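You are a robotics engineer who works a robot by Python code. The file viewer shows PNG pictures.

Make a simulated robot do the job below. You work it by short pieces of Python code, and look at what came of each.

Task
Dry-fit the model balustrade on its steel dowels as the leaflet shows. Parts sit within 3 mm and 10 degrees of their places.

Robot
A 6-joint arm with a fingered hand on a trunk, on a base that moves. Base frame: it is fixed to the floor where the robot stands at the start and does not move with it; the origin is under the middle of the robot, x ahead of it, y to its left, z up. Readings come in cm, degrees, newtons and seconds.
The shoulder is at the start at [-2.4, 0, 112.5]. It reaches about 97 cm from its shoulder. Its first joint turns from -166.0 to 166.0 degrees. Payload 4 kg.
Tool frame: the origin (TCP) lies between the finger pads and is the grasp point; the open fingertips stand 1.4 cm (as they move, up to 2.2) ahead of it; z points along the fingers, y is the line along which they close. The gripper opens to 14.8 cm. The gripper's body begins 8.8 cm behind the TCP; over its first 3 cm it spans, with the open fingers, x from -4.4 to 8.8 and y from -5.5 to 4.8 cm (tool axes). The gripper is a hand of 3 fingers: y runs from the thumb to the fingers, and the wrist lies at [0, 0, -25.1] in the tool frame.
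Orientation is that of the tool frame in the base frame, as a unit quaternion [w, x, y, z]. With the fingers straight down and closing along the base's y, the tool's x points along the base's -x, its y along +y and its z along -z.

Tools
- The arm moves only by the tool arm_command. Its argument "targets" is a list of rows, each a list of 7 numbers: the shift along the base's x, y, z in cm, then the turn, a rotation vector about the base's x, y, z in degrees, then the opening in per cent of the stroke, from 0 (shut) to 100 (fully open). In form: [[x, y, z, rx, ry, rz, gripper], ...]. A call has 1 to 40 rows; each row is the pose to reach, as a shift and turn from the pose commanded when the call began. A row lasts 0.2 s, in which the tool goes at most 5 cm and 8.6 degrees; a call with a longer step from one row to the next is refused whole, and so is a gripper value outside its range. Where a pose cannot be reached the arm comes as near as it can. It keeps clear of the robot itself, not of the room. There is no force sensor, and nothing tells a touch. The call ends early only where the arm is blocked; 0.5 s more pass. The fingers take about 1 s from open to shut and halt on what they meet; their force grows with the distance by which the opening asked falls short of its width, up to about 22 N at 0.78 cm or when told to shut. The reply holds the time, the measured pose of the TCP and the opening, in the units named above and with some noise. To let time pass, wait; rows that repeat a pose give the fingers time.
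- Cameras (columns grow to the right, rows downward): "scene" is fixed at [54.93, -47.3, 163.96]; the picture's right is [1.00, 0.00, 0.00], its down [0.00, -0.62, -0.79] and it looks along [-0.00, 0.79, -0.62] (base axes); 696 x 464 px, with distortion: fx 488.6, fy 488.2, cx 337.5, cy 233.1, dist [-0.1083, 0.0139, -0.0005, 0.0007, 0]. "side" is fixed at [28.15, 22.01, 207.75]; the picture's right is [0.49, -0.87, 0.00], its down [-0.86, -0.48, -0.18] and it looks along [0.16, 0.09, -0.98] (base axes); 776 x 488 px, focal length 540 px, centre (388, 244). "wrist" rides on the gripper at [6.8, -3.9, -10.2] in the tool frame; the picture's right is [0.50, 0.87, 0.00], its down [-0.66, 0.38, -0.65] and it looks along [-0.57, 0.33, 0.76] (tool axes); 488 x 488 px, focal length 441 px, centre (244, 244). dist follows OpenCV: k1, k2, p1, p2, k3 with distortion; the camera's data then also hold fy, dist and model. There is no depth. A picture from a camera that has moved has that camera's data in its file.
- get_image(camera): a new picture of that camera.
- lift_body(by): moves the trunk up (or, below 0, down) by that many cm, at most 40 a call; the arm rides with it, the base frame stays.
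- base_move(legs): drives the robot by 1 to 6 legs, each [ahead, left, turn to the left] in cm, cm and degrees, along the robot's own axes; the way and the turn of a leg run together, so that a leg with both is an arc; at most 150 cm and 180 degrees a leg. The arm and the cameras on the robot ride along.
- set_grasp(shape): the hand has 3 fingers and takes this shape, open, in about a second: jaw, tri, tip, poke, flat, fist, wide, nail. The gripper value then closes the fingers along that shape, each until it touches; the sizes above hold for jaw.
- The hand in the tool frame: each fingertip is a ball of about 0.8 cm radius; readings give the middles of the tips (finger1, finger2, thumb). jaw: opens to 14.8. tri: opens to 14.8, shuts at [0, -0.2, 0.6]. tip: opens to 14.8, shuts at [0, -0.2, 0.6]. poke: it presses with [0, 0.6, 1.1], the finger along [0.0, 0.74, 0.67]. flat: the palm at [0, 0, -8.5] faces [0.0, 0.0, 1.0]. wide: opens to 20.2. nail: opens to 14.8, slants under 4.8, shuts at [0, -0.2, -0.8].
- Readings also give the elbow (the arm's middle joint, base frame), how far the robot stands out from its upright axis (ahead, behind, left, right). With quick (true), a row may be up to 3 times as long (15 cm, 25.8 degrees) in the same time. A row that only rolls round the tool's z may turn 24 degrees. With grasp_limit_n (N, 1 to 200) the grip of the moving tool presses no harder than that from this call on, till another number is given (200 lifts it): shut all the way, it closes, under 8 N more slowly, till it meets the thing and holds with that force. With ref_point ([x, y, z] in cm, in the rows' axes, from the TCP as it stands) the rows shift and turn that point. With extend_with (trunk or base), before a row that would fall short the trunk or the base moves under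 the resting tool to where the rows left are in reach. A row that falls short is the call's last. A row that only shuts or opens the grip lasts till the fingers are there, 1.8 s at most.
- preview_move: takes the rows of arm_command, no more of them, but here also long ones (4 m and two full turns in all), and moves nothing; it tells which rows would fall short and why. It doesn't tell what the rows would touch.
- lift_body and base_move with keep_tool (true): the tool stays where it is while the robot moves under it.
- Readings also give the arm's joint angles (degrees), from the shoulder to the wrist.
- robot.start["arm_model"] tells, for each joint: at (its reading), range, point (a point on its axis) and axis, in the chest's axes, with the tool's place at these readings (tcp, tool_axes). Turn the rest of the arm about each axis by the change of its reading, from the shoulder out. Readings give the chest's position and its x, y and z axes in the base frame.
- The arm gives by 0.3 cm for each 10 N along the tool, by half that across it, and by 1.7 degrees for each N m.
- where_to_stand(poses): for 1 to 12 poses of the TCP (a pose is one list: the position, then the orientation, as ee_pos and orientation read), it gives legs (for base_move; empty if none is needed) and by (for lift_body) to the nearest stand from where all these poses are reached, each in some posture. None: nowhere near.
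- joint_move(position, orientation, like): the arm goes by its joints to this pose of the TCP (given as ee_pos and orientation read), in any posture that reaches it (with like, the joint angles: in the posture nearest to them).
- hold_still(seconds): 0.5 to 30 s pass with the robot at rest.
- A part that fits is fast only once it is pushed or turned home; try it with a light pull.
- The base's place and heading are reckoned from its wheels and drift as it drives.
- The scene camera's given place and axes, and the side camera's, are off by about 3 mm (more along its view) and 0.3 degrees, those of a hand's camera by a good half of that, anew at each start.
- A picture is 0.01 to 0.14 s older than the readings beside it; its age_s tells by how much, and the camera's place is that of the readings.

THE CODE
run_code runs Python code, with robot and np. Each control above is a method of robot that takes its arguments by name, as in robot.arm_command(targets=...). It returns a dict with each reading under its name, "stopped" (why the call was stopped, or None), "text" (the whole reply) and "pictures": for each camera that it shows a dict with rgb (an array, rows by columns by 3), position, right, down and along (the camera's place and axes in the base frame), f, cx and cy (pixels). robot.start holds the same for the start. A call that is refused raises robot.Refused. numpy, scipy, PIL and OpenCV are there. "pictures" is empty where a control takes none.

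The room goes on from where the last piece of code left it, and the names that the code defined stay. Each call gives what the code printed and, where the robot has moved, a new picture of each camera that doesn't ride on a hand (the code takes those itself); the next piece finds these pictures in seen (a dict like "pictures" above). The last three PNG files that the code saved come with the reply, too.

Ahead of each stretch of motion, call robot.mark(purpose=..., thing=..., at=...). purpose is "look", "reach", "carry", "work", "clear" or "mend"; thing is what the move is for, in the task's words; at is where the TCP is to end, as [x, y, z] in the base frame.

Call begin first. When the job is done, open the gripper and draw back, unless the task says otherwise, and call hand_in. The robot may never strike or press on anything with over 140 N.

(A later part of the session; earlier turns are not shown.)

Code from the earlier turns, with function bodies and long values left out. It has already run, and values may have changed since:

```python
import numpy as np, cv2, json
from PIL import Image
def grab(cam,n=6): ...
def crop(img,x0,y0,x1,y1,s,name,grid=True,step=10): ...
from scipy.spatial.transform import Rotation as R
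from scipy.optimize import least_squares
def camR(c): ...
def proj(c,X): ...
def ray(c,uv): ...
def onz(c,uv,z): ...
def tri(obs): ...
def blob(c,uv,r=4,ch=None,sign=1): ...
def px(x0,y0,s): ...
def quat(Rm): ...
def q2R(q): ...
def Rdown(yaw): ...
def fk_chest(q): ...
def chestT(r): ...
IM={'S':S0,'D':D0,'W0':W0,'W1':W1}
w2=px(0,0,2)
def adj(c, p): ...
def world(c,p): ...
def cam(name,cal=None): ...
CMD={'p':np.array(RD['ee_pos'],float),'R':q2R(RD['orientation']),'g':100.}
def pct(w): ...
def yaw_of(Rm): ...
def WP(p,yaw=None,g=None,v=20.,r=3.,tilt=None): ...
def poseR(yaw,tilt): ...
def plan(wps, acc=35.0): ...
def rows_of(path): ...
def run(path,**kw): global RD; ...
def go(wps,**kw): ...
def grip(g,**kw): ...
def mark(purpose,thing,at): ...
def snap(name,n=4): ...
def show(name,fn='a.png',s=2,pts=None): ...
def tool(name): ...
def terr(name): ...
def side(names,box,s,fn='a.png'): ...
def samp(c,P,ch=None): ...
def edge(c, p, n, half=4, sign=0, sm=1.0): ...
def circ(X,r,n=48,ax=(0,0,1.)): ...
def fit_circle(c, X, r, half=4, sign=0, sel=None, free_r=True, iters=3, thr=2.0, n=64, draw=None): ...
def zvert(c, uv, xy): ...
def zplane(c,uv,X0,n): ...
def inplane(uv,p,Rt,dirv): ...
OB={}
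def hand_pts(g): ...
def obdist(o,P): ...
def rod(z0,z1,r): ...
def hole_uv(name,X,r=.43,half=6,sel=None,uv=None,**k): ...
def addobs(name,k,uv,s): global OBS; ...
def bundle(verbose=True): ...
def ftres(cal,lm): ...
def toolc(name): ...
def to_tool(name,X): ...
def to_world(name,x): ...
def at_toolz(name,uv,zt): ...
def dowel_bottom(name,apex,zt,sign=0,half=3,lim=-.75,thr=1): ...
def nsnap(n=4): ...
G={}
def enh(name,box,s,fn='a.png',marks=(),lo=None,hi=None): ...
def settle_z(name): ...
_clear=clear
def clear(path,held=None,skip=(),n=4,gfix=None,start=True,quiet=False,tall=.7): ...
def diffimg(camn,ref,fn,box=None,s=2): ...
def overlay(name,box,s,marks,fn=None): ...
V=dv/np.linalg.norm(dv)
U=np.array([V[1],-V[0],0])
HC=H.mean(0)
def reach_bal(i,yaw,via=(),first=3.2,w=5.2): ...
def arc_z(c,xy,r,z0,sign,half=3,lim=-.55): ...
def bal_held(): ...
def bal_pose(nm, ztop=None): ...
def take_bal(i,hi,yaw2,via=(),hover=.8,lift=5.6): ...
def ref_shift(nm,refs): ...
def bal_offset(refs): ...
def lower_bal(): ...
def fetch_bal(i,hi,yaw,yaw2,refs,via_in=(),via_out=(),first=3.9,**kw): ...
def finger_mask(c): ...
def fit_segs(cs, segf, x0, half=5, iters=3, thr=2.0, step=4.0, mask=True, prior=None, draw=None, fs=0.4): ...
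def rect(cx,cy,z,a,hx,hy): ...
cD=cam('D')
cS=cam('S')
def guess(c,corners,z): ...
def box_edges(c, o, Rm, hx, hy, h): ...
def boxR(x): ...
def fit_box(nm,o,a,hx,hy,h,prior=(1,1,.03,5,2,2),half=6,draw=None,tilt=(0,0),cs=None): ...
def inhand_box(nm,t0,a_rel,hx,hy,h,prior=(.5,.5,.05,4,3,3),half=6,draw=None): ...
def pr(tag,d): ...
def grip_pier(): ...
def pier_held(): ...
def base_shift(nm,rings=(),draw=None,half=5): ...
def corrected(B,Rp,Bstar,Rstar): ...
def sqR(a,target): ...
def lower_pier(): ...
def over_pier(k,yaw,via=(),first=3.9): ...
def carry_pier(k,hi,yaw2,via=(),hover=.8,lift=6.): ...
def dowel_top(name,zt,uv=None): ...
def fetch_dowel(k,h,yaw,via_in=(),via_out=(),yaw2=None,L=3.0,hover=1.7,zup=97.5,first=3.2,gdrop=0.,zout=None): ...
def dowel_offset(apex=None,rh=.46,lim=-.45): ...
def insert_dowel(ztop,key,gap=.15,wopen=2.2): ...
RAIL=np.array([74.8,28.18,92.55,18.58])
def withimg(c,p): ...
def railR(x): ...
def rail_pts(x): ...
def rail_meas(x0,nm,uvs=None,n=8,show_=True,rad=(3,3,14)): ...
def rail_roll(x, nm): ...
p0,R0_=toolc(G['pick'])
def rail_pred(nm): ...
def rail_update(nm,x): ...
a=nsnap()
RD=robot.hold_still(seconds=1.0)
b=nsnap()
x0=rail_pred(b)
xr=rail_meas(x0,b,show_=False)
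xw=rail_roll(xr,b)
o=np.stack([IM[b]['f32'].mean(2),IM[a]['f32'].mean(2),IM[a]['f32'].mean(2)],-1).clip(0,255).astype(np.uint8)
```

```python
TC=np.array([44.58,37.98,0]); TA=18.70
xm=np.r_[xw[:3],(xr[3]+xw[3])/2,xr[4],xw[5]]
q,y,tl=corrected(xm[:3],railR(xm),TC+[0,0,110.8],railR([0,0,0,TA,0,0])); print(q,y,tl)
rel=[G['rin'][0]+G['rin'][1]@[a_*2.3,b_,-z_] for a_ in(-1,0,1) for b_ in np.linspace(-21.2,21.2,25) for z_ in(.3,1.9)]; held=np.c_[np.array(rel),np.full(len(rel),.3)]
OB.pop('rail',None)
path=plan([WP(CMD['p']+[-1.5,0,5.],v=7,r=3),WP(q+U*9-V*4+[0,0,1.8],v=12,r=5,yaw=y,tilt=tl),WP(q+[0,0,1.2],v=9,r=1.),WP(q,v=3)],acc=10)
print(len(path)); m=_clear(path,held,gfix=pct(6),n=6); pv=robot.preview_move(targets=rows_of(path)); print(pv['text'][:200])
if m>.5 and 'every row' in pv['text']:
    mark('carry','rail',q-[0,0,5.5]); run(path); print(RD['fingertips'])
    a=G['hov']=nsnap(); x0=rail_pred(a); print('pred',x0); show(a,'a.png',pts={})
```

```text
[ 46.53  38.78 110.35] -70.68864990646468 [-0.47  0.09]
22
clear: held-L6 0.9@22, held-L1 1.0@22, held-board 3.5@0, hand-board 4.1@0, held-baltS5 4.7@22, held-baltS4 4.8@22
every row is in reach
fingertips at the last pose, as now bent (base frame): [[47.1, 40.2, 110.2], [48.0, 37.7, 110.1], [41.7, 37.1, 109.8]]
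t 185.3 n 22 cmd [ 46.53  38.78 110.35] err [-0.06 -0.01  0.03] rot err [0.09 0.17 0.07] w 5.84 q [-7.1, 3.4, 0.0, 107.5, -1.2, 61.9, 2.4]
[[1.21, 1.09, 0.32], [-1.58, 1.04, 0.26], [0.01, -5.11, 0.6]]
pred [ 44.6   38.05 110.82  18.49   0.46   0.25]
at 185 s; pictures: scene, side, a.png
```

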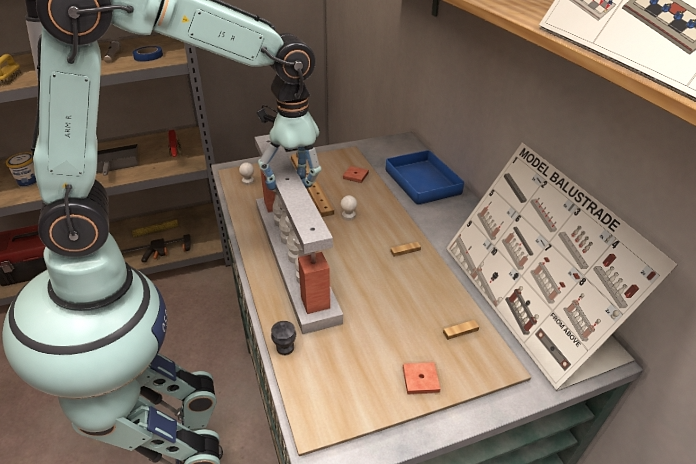

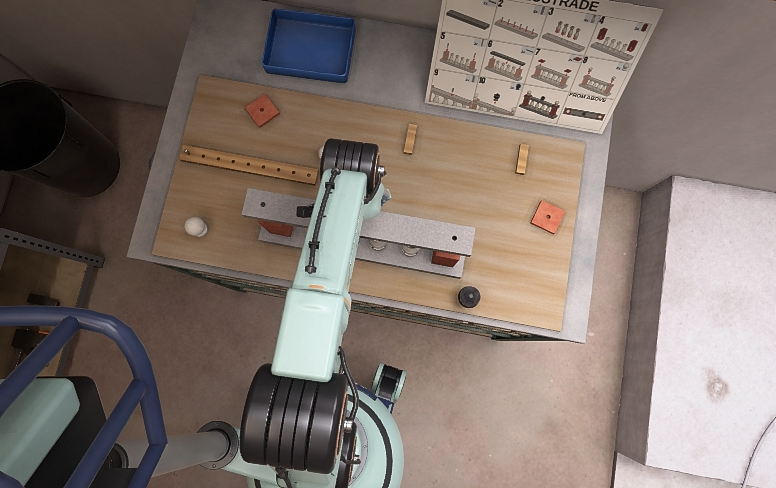

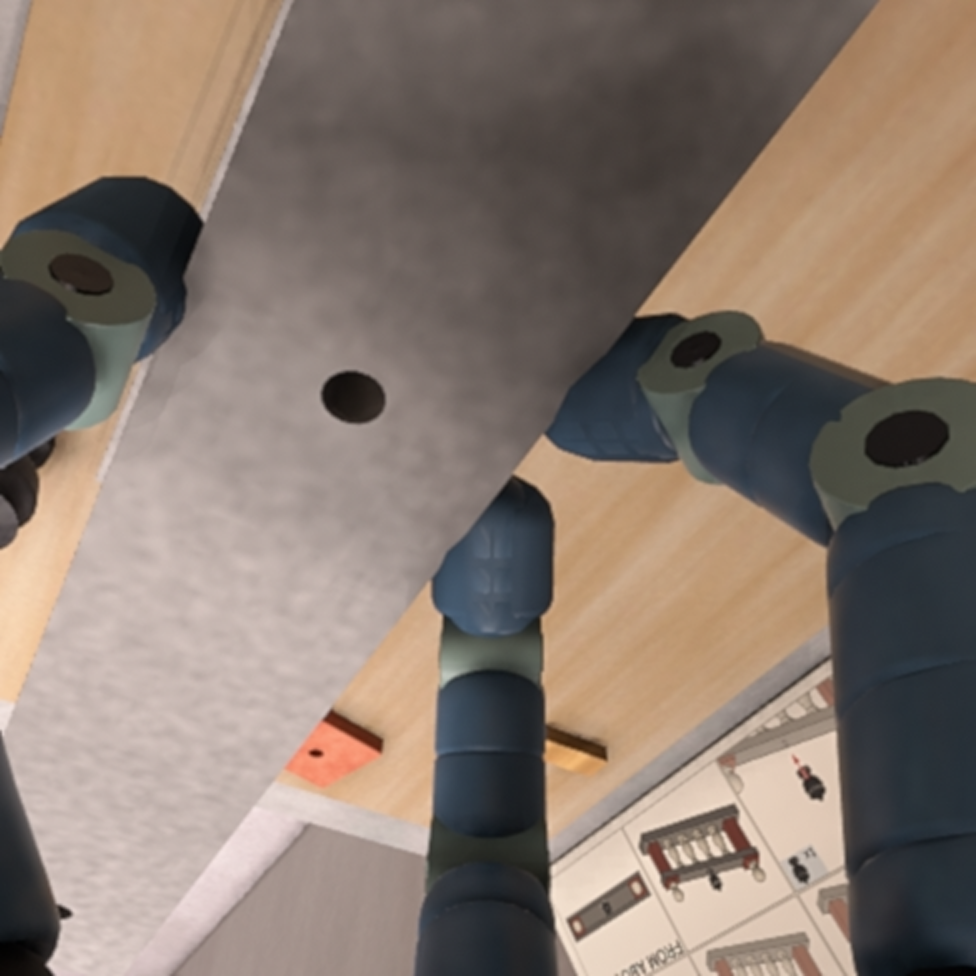

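```python
def rail_meas(x0,nm,uvs=None,n=10,show_=True,use=(('D','r1'),('D','r3'),('S','r2'),('S','r3'),('W','r2')),ww=3):
    Sx=withimg(cS,grab('scene',n)); Dx=withimg(cD,grab('side',n)); cw=cam(nm); cams={'S':Sx,'D':Dx,'W':cw}; P=rail_pts(x0); obs=[]
    for cn,k in use:
        c=cams[cn]; uv=(uvs or {}).get((cn,k),proj(c,P[k])[0])
        if cn=='W':
            o=fit_circle(c,onz(c,blob(c,uv,r=24,ch=0),P[k][2]),.435,half=4,sign=1); b=proj(c,o[0])[0]; print('W hole r',round(o[1],3))
        else: b=blob(c,blob(c,uv,r=5,ch=0),r=4,ch=0)
        obs.append((cn,k,b))
    G['rcams']=cams; G['robs']=obs
    def f(x):
        P=rail_pts(np.r_[x,x0[5]]); return np.concatenate([(proj(cams[cn],P[k])[0]-b)/(.15 if cn!='W' else ww) for cn,k,b in obs]+[[(x[4]-x0[4])/1.]])
    s=least_squares(f,x0[:5]); x=np.r_[s.x,x0[5]]; print('holes fit',x,'res',s.fun.round(1))
    if show_:
        for cn in 'DS':
            c=cams[cn]; Rm=railR(x); cor=[x[:3]+Rm@[a*2.6,b*21.5,-z] for a in(1,-1) for b in(1,-1) for z in(0,2.2)]; Q=proj(c,cor)
            x0_,y0_=(Q.min(0)-22).astype(int); x1_,y1_=(Q.max(0)+22).astype(int); s_=5 if cn=='D' else 7
            im=cv2.resize(c['rgb'][y0_:y1_,x0_:x1_],None,fx=s_,fy=s_,interpolation=cv2.INTER_CUBIC)
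            for u,v in list(Q)+[b for c_,k,b in obs if c_==cn]: cv2.circle(im,(int((u-x0_+.5)*s_),int((v-y0_+.5)*s_)),2,(0,255,0),-1)
            Image.fromarray(im).save('b.png' if cn=='D' else 'c.png')
    return x
settle_z(a); xr=rail_meas(x0,a); xw=rail_roll(xr,a); rail_update(a,xw)
DT={1:np.array([267.05,207.42]),6:np.array([452.27,241.14])}
def rail_off(x,zt=107.75):
    Rm=railR(x); P=rail_pts(x); out=[]
    for i,k in((1,'r1'),(6,'r3')):
        b=[o for o in G['robs'] if o[0]=='D' and o[1]==k][0][2]; top=onz(cD,b,P[k][2]); bot=top-Rm[:,2]*2.2; d=onz(cD,DT[i],zt)
        print(k,'bottom',bot,'dowel top',d,'dowel-hole u,v',round((d-bot)@U,3),round((d-bot)@V,3)); out.append((d-bot))
    return out
xm=np.r_[xr[:4],(xr[4]+xw[4])/2,xw[5]]; print(xm); off=rail_off(xm)
```

```text
W hole r 0.434
holes fit [ 44.5   38.07 110.77  18.98  -0.59   0.25] res [-0.6 -0.2  0.5 -0.6  0.2  0.4 -0.6  0.1 -0.6  0.1 -1. ]
wrist edges [ 44.54  38.09 110.74  18.86  -0.95   0.46] 0.1 [119  77]
in hand [-0.05 -2.05 -0.33] moved [ 0.06 -0.04  0.11] turned [ 0.23 -1.41 -0.37]
[ 44.5   38.07 110.77  18.98  -0.77   0.46]
r1 bottom [ 38.65  55.06 108.33] dowel top [ 38.81  54.9  107.75] dowel-hole u,v 0.1 -0.206
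r3 bottom [ 50.32  21.02 108.81] dowel top [ 50.31  20.99 107.75] dowel-hole u,v -0.018 -0.031
at 185 s; pictures: b.png, c.png, a.png
```

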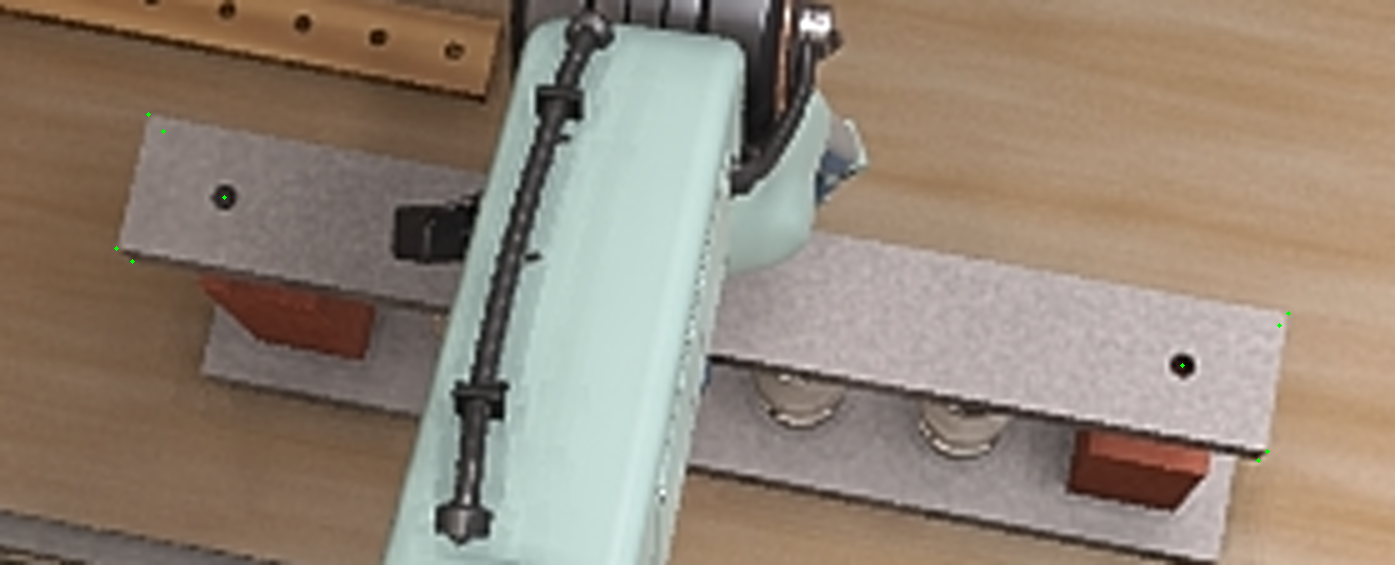

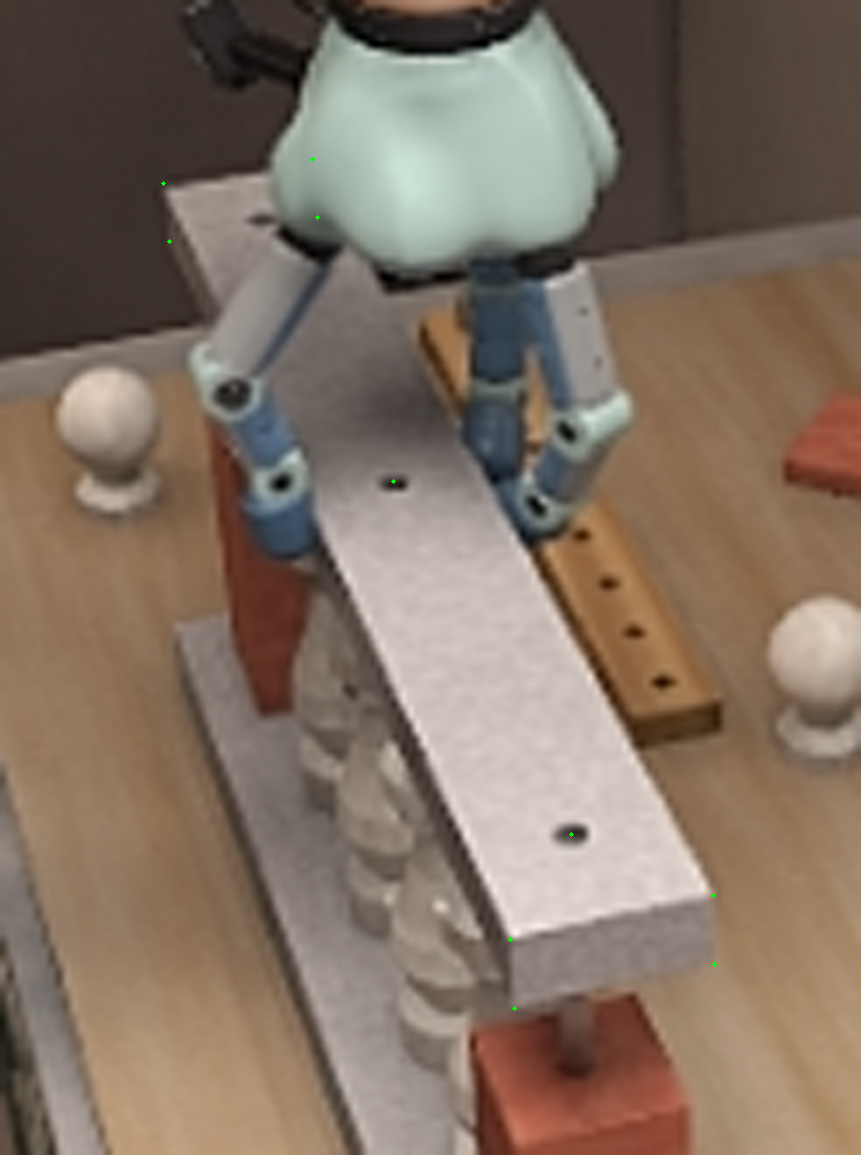

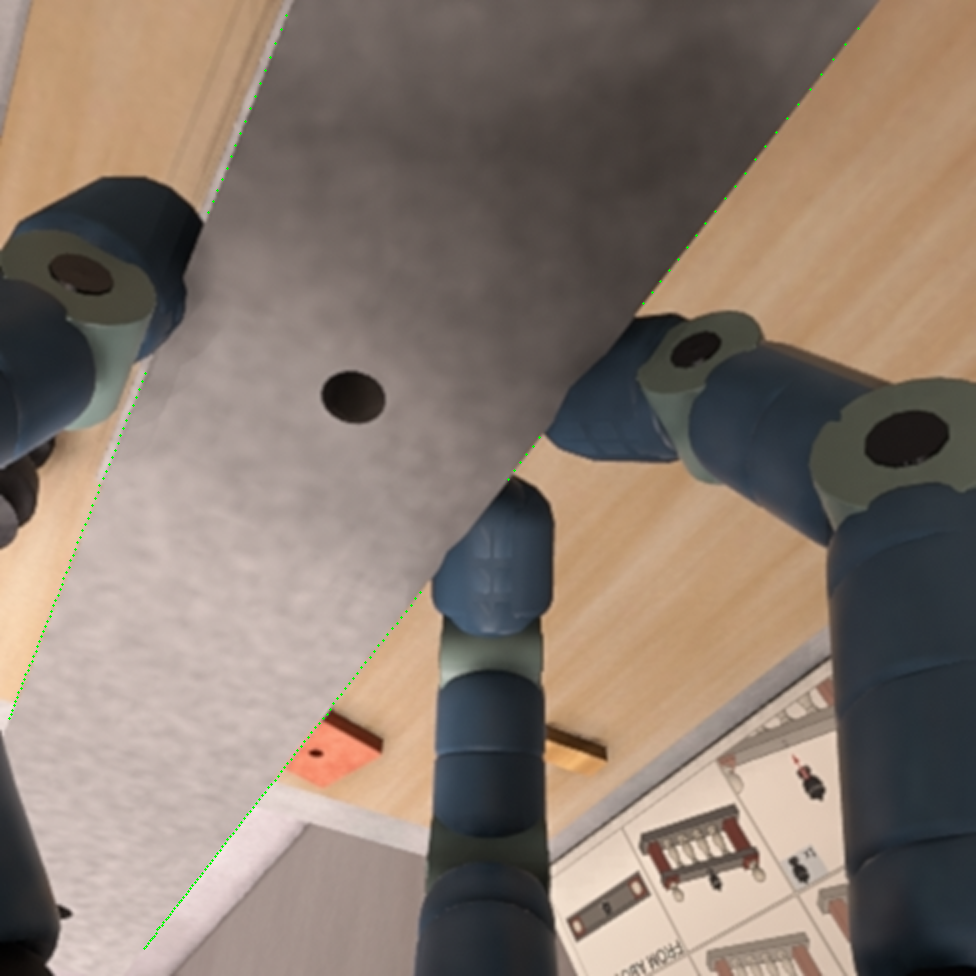

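```python
xm[4]=-.9; TC=np.array([44.56,37.96,0]); TA=18.72
B=xm[:3]-railR(xm)[:,2]*2.2
q,y,tl=corrected(B,railR(xm),TC+[0,0,108.15],railR([0,0,0,TA,0,0])); print(q-CMD['p'],y,tl)
path=plan([WP(q,yaw=y,tilt=tl,v=1.2)]); run(np.vstack([path,path[-1]]))
a=G['hov']=nsnap(); settle_z(a); x0=rail_pred(a); print('pred',x0)
xr=rail_meas(x0,a); xw=rail_roll(xr,a); rail_update(a,xw); xm=np.r_[xr[:4],(xr[4]+2*xw[4])/3,xw[5]]; print(xm); off=rail_off(xm)
```

```text
[ 0.06 -0.11 -0.41] -70.95427130186272 [ 0.53 -0.05]
t 186.2 n 4 cmd [ 46.59  38.67 109.94] err [-0.12  0.1  -0.05] rot err [-0.19 -0.06  0.33] w 5.83 q [-6.6, 3.5, 0.0, 108.1, -0.6, 60.6, 1.7]
pred [ 44.72  38.06 110.29  18.84  -0.46  -0.15]
W hole r 0.437
holes fit [ 44.67  38.05 110.4   18.95   0.    -0.15] res [-1.  -0.7  0.7 -0.4 -0.5  1.3 -0.1 -0.3 -0.8  0.5  0.5]
wrist edges [ 44.73  38.06 110.27  18.86  -0.11  -0.14] 0.12 [119  77]
in hand [-0.06 -2.04 -0.32] moved [-0.01  0.    0.02] turned [ 0.01  0.35 -0.02]
[ 44.67  38.05 110.4   18.95  -0.07  -0.14]
r1 bottom [ 38.83  55.05 108.18] dowel top [ 38.81  54.9  107.75] dowel-hole u,v -0.071 -0.135
r3 bottom [ 50.5   21.04 108.22] dowel top [ 50.31  20.99 107.75] dowel-hole u,v -0.198 0.013
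at 186 s; pictures: scene, side, b.png, c.png, a.png
```

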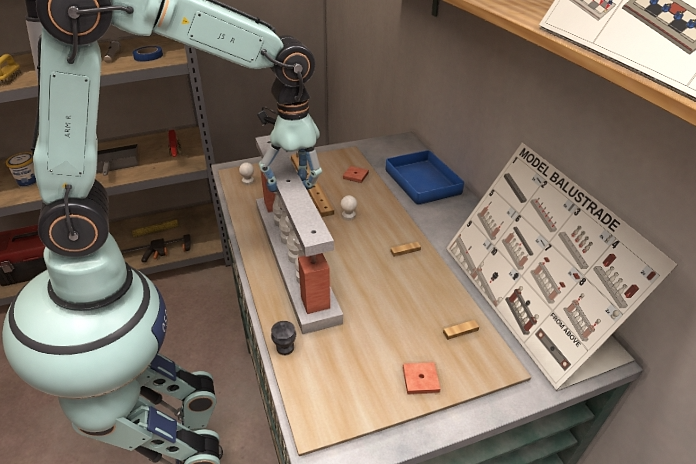

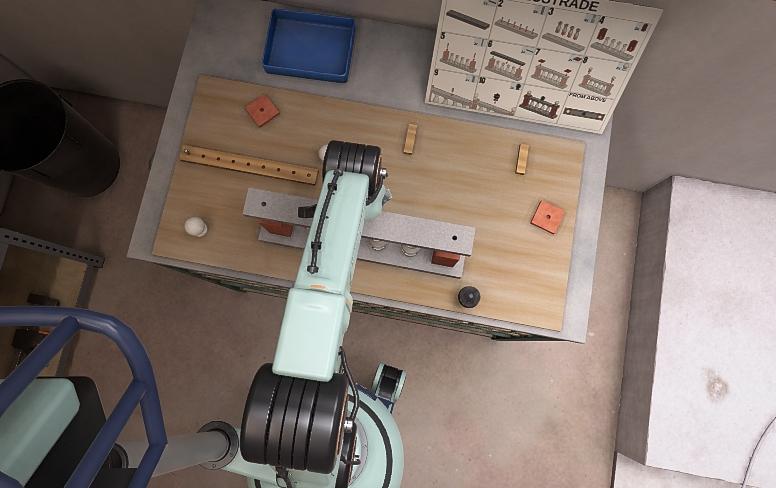

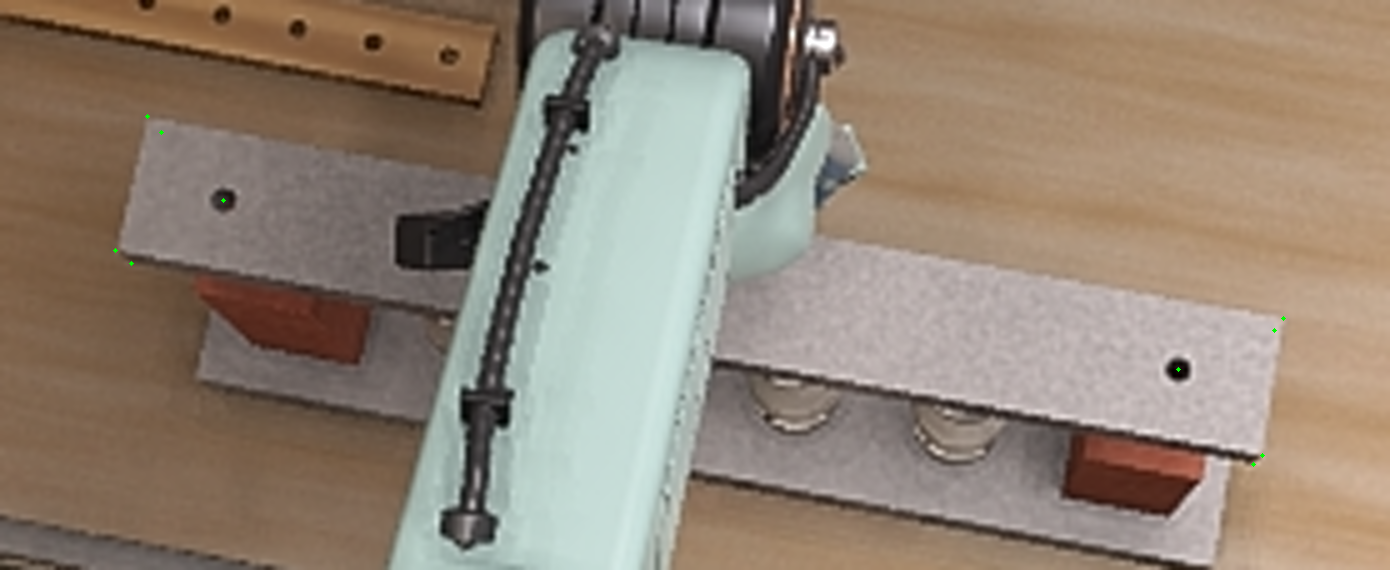

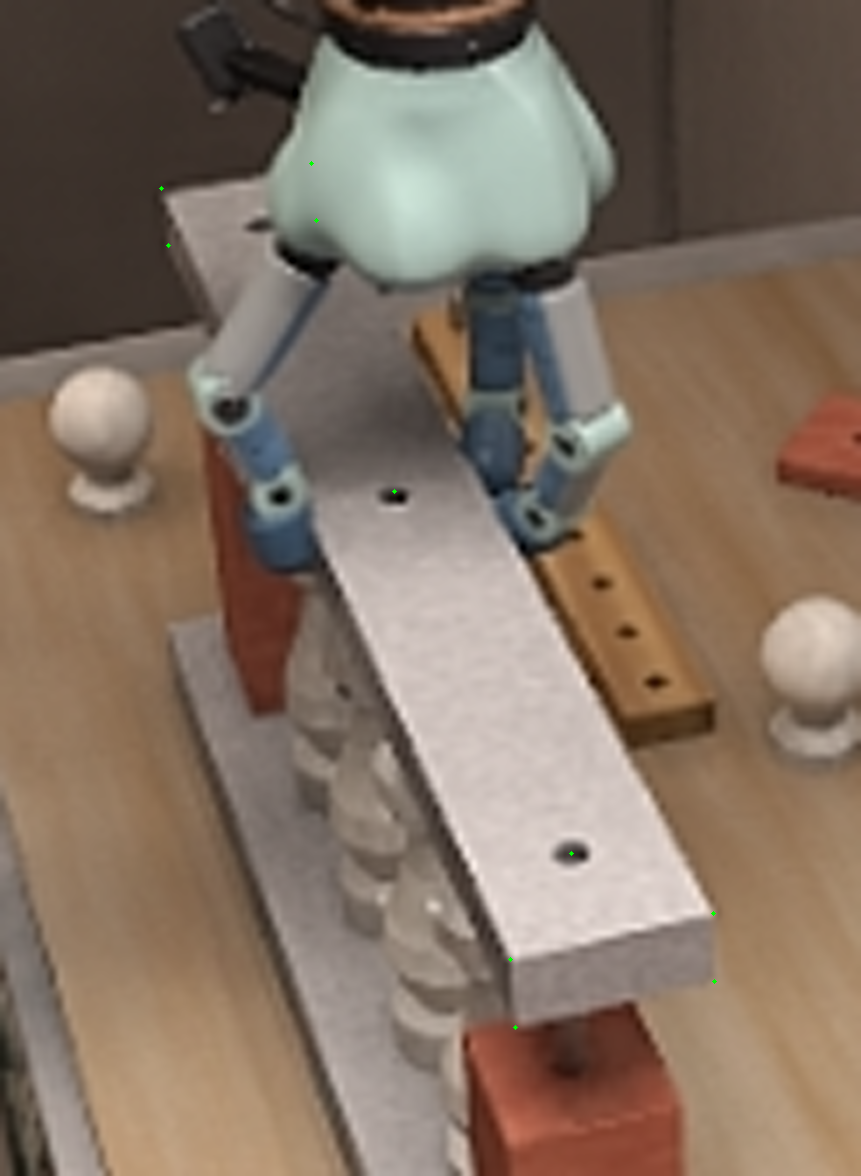

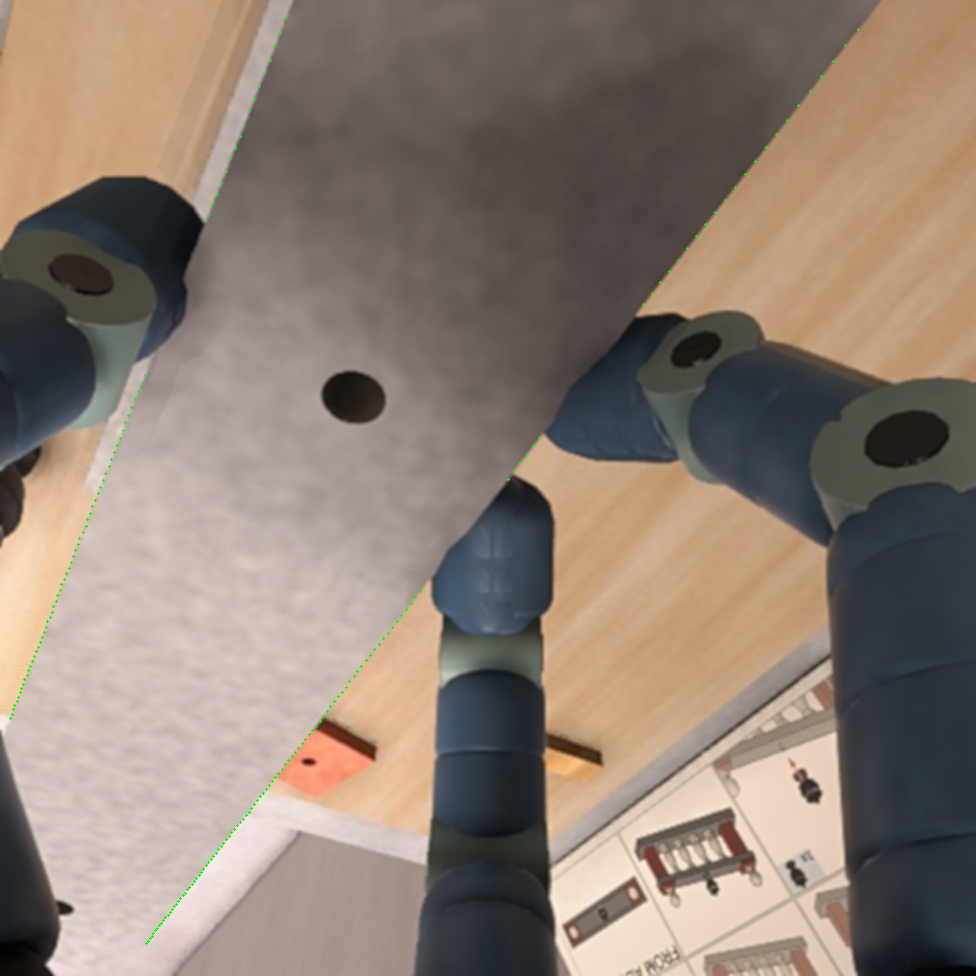

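```python
B=xm[:3]-railR(xm)[:,2]*2.2
q,y,tl=corrected(B,railR(xm),TC+[0,0,107.98],railR([0,0,0,TA,0,0])); print(q-CMD['p'],y,tl); tl=CMD['tilt']
go([WP(q,yaw=y,tilt=tl,v=.7,r=.03),WP(q-[0,0,1.05],v=1.2)])
a=G['hov']=nsnap(); settle_z(a); x0=rail_pred(a); print('pred',x0,RD['fingertips'])
xr=rail_meas(x0,a); xw=rail_roll(xr,a); rail_update(a,xw); xm=np.r_[xr[:4],(xr[4]+2*xw[4])/3,xw[5]]; print(xm); off=rail_off(xm)
```

```text
[-0.11 -0.1  -0.23] -71.18662516631821 [0.56 0.1 ]
t 187.9 n 7 cmd [ 46.48  38.57 108.67] err [-0.05  0.04  0.09] rot err [-0.05  0.13  0.15] w 5.82 q [-6.4, 4.0, 0.0, 109.7, -0.4, 58.6, 1.9]
pred [ 44.43  37.87 108.99  18.4    0.01  -0.12] [[1.21, 1.09, 0.32], [-1.58, 1.04, 0.26], [0.01, -5.11, 0.6]]
W hole r 0.437
holes fit [ 44.54  37.91 109.15  18.48   0.36  -0.12] res [ 0.1  0.1 -1.   2.2 -0.3  0.4  2.  -0.7  1.   1.8  0.4]
wrist edges [ 44.42  37.88 108.99  18.39  -0.07  -0.1 ] 0.13 [120  77]
in hand [-0.05 -2.05 -0.31] moved [ 0. -0.  0.] turned [ 0.03 -0.08  0.01]
[ 44.54  37.91 109.15  18.48   0.07  -0.1 ]
r1 bottom [ 38.85  55.01 106.97] dowel top [ 38.81  54.9  107.75] dowel-hole u,v -0.073 -0.1
r3 bottom [ 50.3   20.85 106.92] dowel top [ 50.31  20.99 107.75] dowel-hole u,v 0.057 0.129
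at 188 s; pictures: scene, side, b.png, c.png, a.png
```

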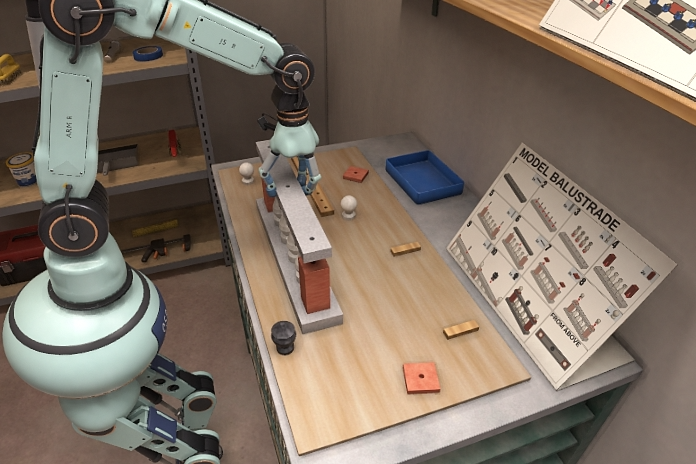

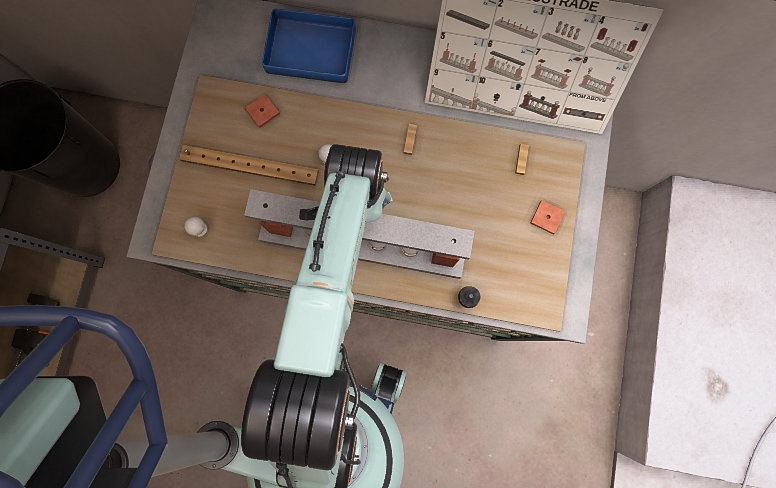

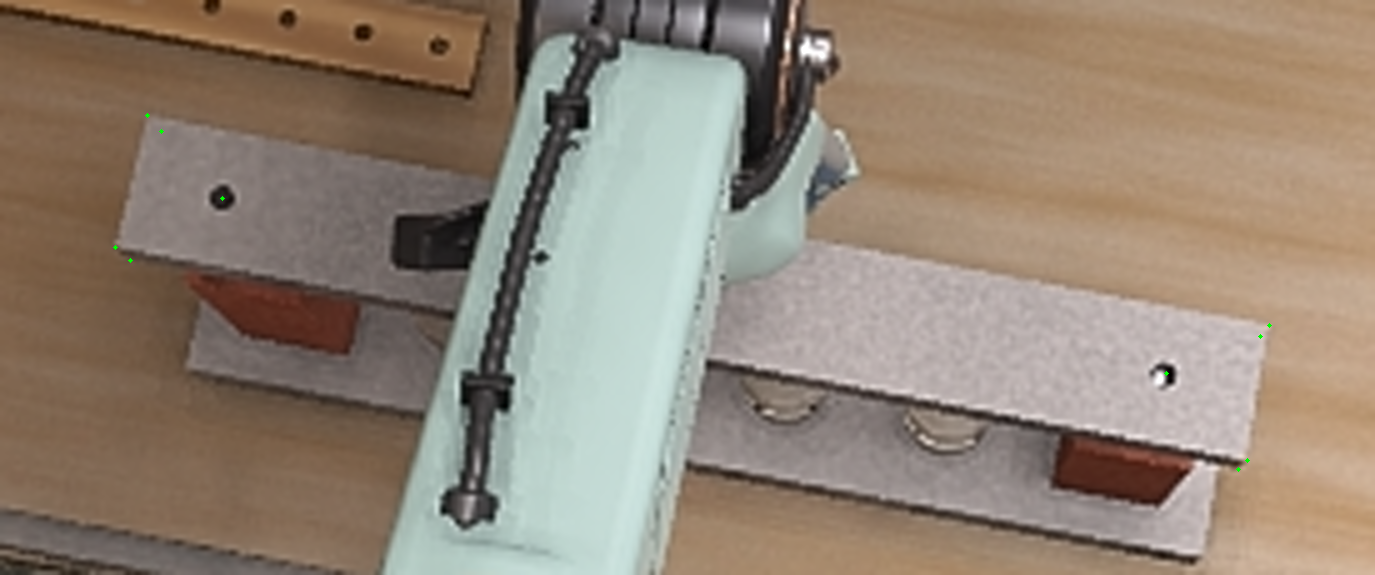

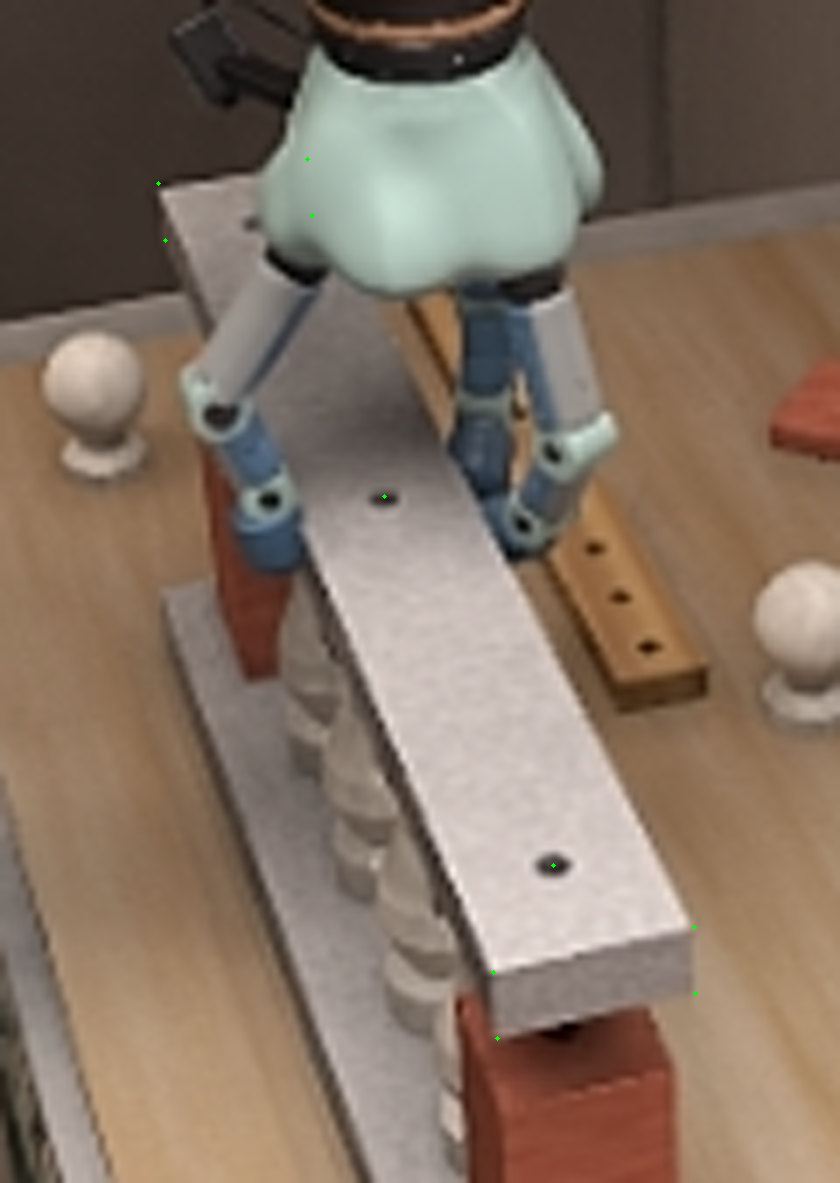

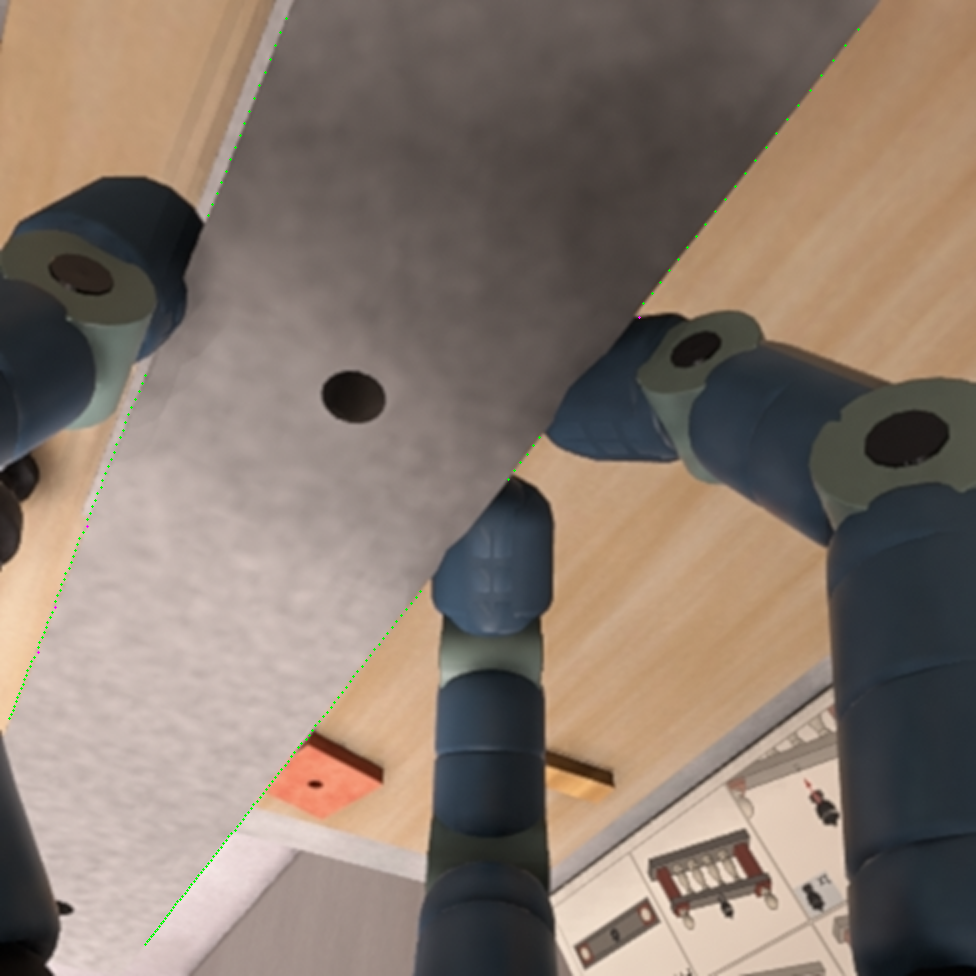

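```python
mark('carry','rail',CMD['p']+[.06,.1,-3.75])
p=CMD['p']+[.06,.10,0]
go([WP(p-[0,0,2.6],yaw=CMD['yaw']+.2,v=2.2,r=.1),WP(p-[0,0,3.75],v=1.3)])
a=G['hov']=nsnap(); settle_z(a); x0=rail_pred(a); print('pred',x0,RD['fingertips'])
Sx=grab('scene',6); Dx=grab('side',6); crop(Sx['rgb'],235,130,365,330,6,'b.png'); crop(Dx['rgb'],235,170,490,290,5,'c.png')
cw=cam(a); o=fit_circle(cw,onz(cw,blob(cw,proj(cw,x0[:3])[0],r=24,ch=0),x0[2]),.435,half=4,sign=1); G['robs']=[('W','r2',proj(cw,o[0])[0])]; print(o[:3])
xw=rail_roll(x0,a); rail_update(a,xw)
```

```text
t 190.4 n 11 cmd [ 46.54  38.67 104.92] err [-0.17 -0.    0.22] rot err [-0.08  0.29 -0.05] w 5.82 q [-6.4, 6.7, 0.0, 112.6, -0.4, 53.0, 1.9]
pred [ 44.54  37.95 105.27  18.5    0.04   0.11] [[1.21, 1.09, 0.32], [-1.58, 1.04, 0.26], [0.01, -5.11, 0.6]]
(array([ 44.55,  37.96, 105.27]), np.float64(0.43585265722762667), np.float64(0.0013028560862947702))
wrist edges [ 44.56  37.95 105.26  18.55  -0.04   0.3 ] 0.12 [117  76]
in hand [-0.05 -2.04 -0.31] moved [-0.    0.01  0.01] turned [ 0.19 -0.07 -0.05]
at 190 s; pictures: scene, side, b.png, c.png, a.png
```

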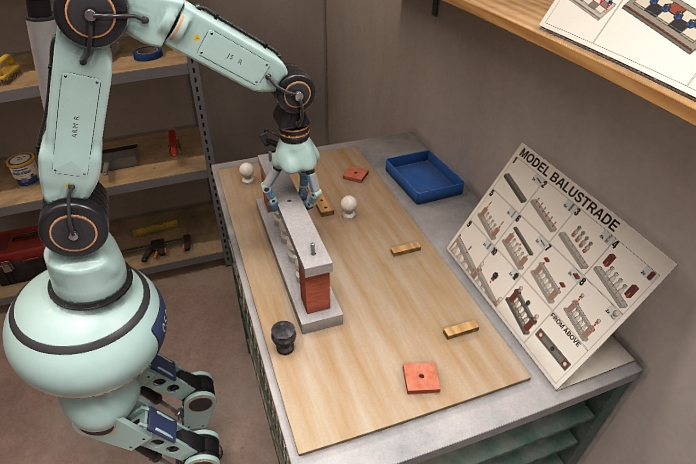

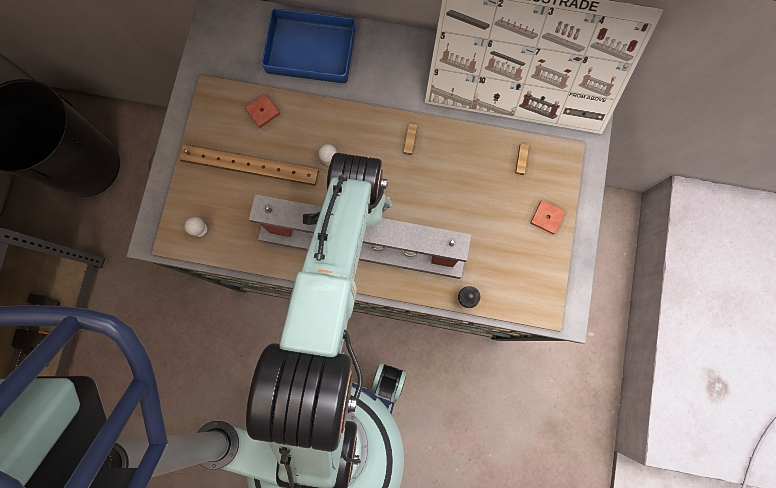

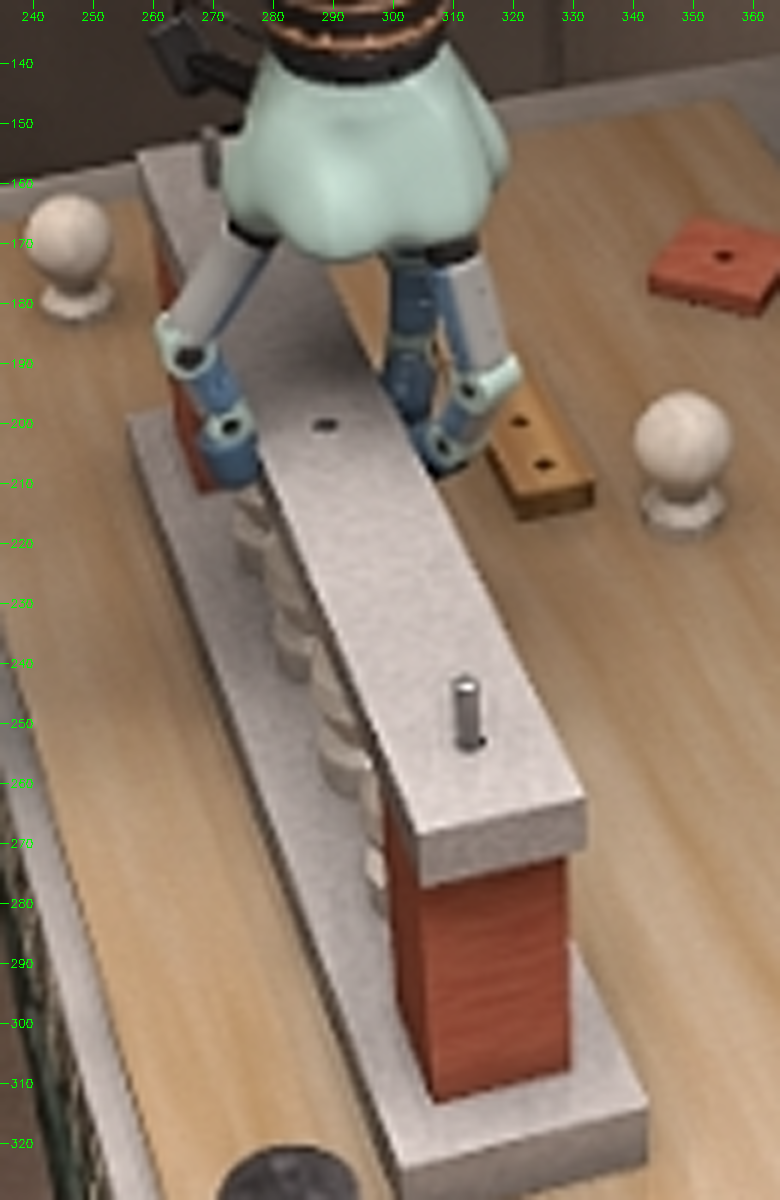

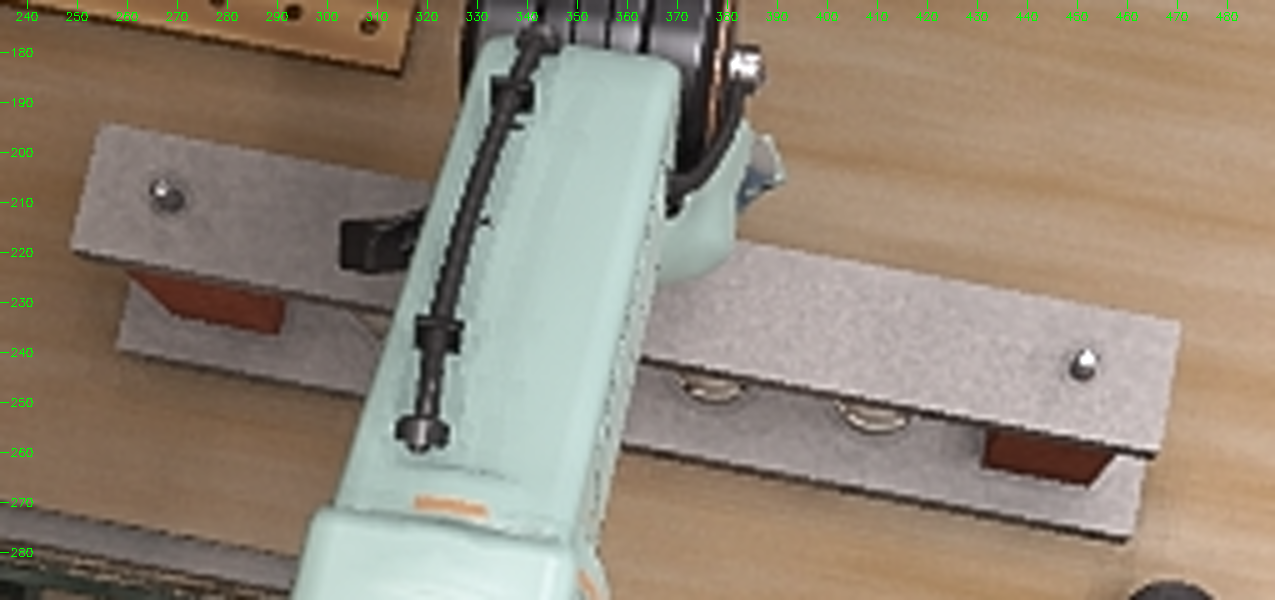

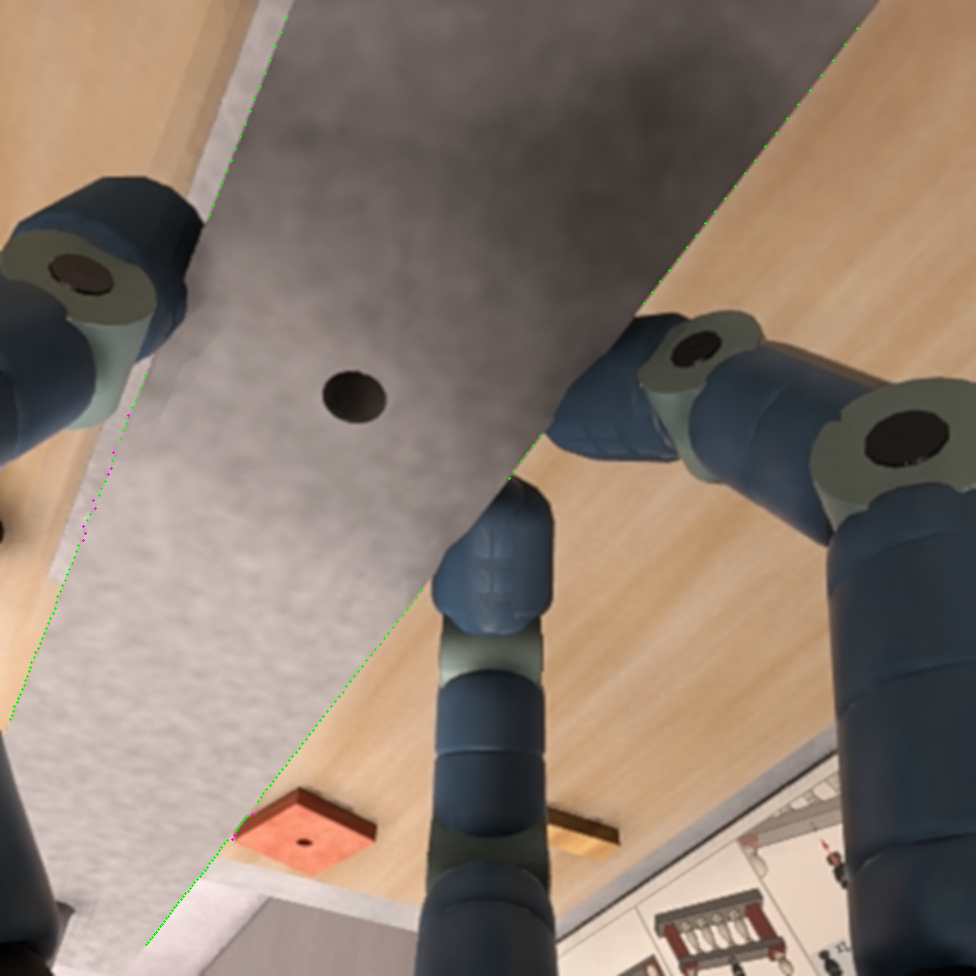

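```python
go([WP(CMD['p']-[0,0,.22],v=1.)]); a=nsnap(); print(terr(a)[0],RD['fingertips'])
mark('clear','rail',CMD['p']+[0,0,5])
grip(pct(11.5)); b=G['rel']=nsnap(); settle_z(b); print(RD['fingertips'])
Sx=withimg(cS,grab('scene',8)); Dx=withimg(cD,grab('side',8)); crop(Sx['rgb'],235,130,365,330,6,'b.png')
cw=cam(b); o=fit_circle(cw,onz(cw,blob(cw,proj(cw,xw[:3])[0],r=24,ch=0),105.3),.435,half=4,sign=1); G['robs']=[('W','r2',proj(cw,o[0])[0])]; print(o[:3])
xw=rail_roll(np.r_[o[0],xw[3:]],b)
print(fit_segs([Sx,Dx],lambda x:rect(x[0],x[1],x[2],x[3],2.6,21.5),[44.57,38,105.35,18.6],half=2,step=2,thr=4))
```

```text
t 191.0 n 2 cmd [ 46.54  38.67 104.7 ] err [-0.14  0.01  0.4 ] rot err [-0.08  0.29 -0.05] w 5.84 q [-6.4, 6.9, 0.0, 112.4, -0.4, 53.1, 1.9]
[-0.05  0.01  0.2 ] [[1.21, 1.09, 0.32], [-1.58, 1.04, 0.26], [0.01, -5.11, 0.6]]
t 192.5 n 1 cmd [ 46.54  38.67 104.7 ] err [-0.12 -0.02  0.04] rot err [-0.08  0.29 -0.05] w 11.67 q [-6.4, 7.2, 0.0, 112.6, -0.4, 52.7, 1.9]
[[5.55, 3.32, 0.65], [-5.62, 3.29, 0.56], [0.05, -6.62, 0.56]]
(array([ 44.63,  38.03, 105.3 ]), np.float64(0.43959024376440375), np.float64(0.0017915894755111833))
wrist edges [ 44.6   38.08 105.38  18.47  -0.04   0.51] 0.12 [146  88]
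(array([ 44.54,  38.04, 105.34,  18.48]), 0.08, array([ 21, 143,  27, 130]))
at 192 s; pictures: scene, side, b.png, a.png
```

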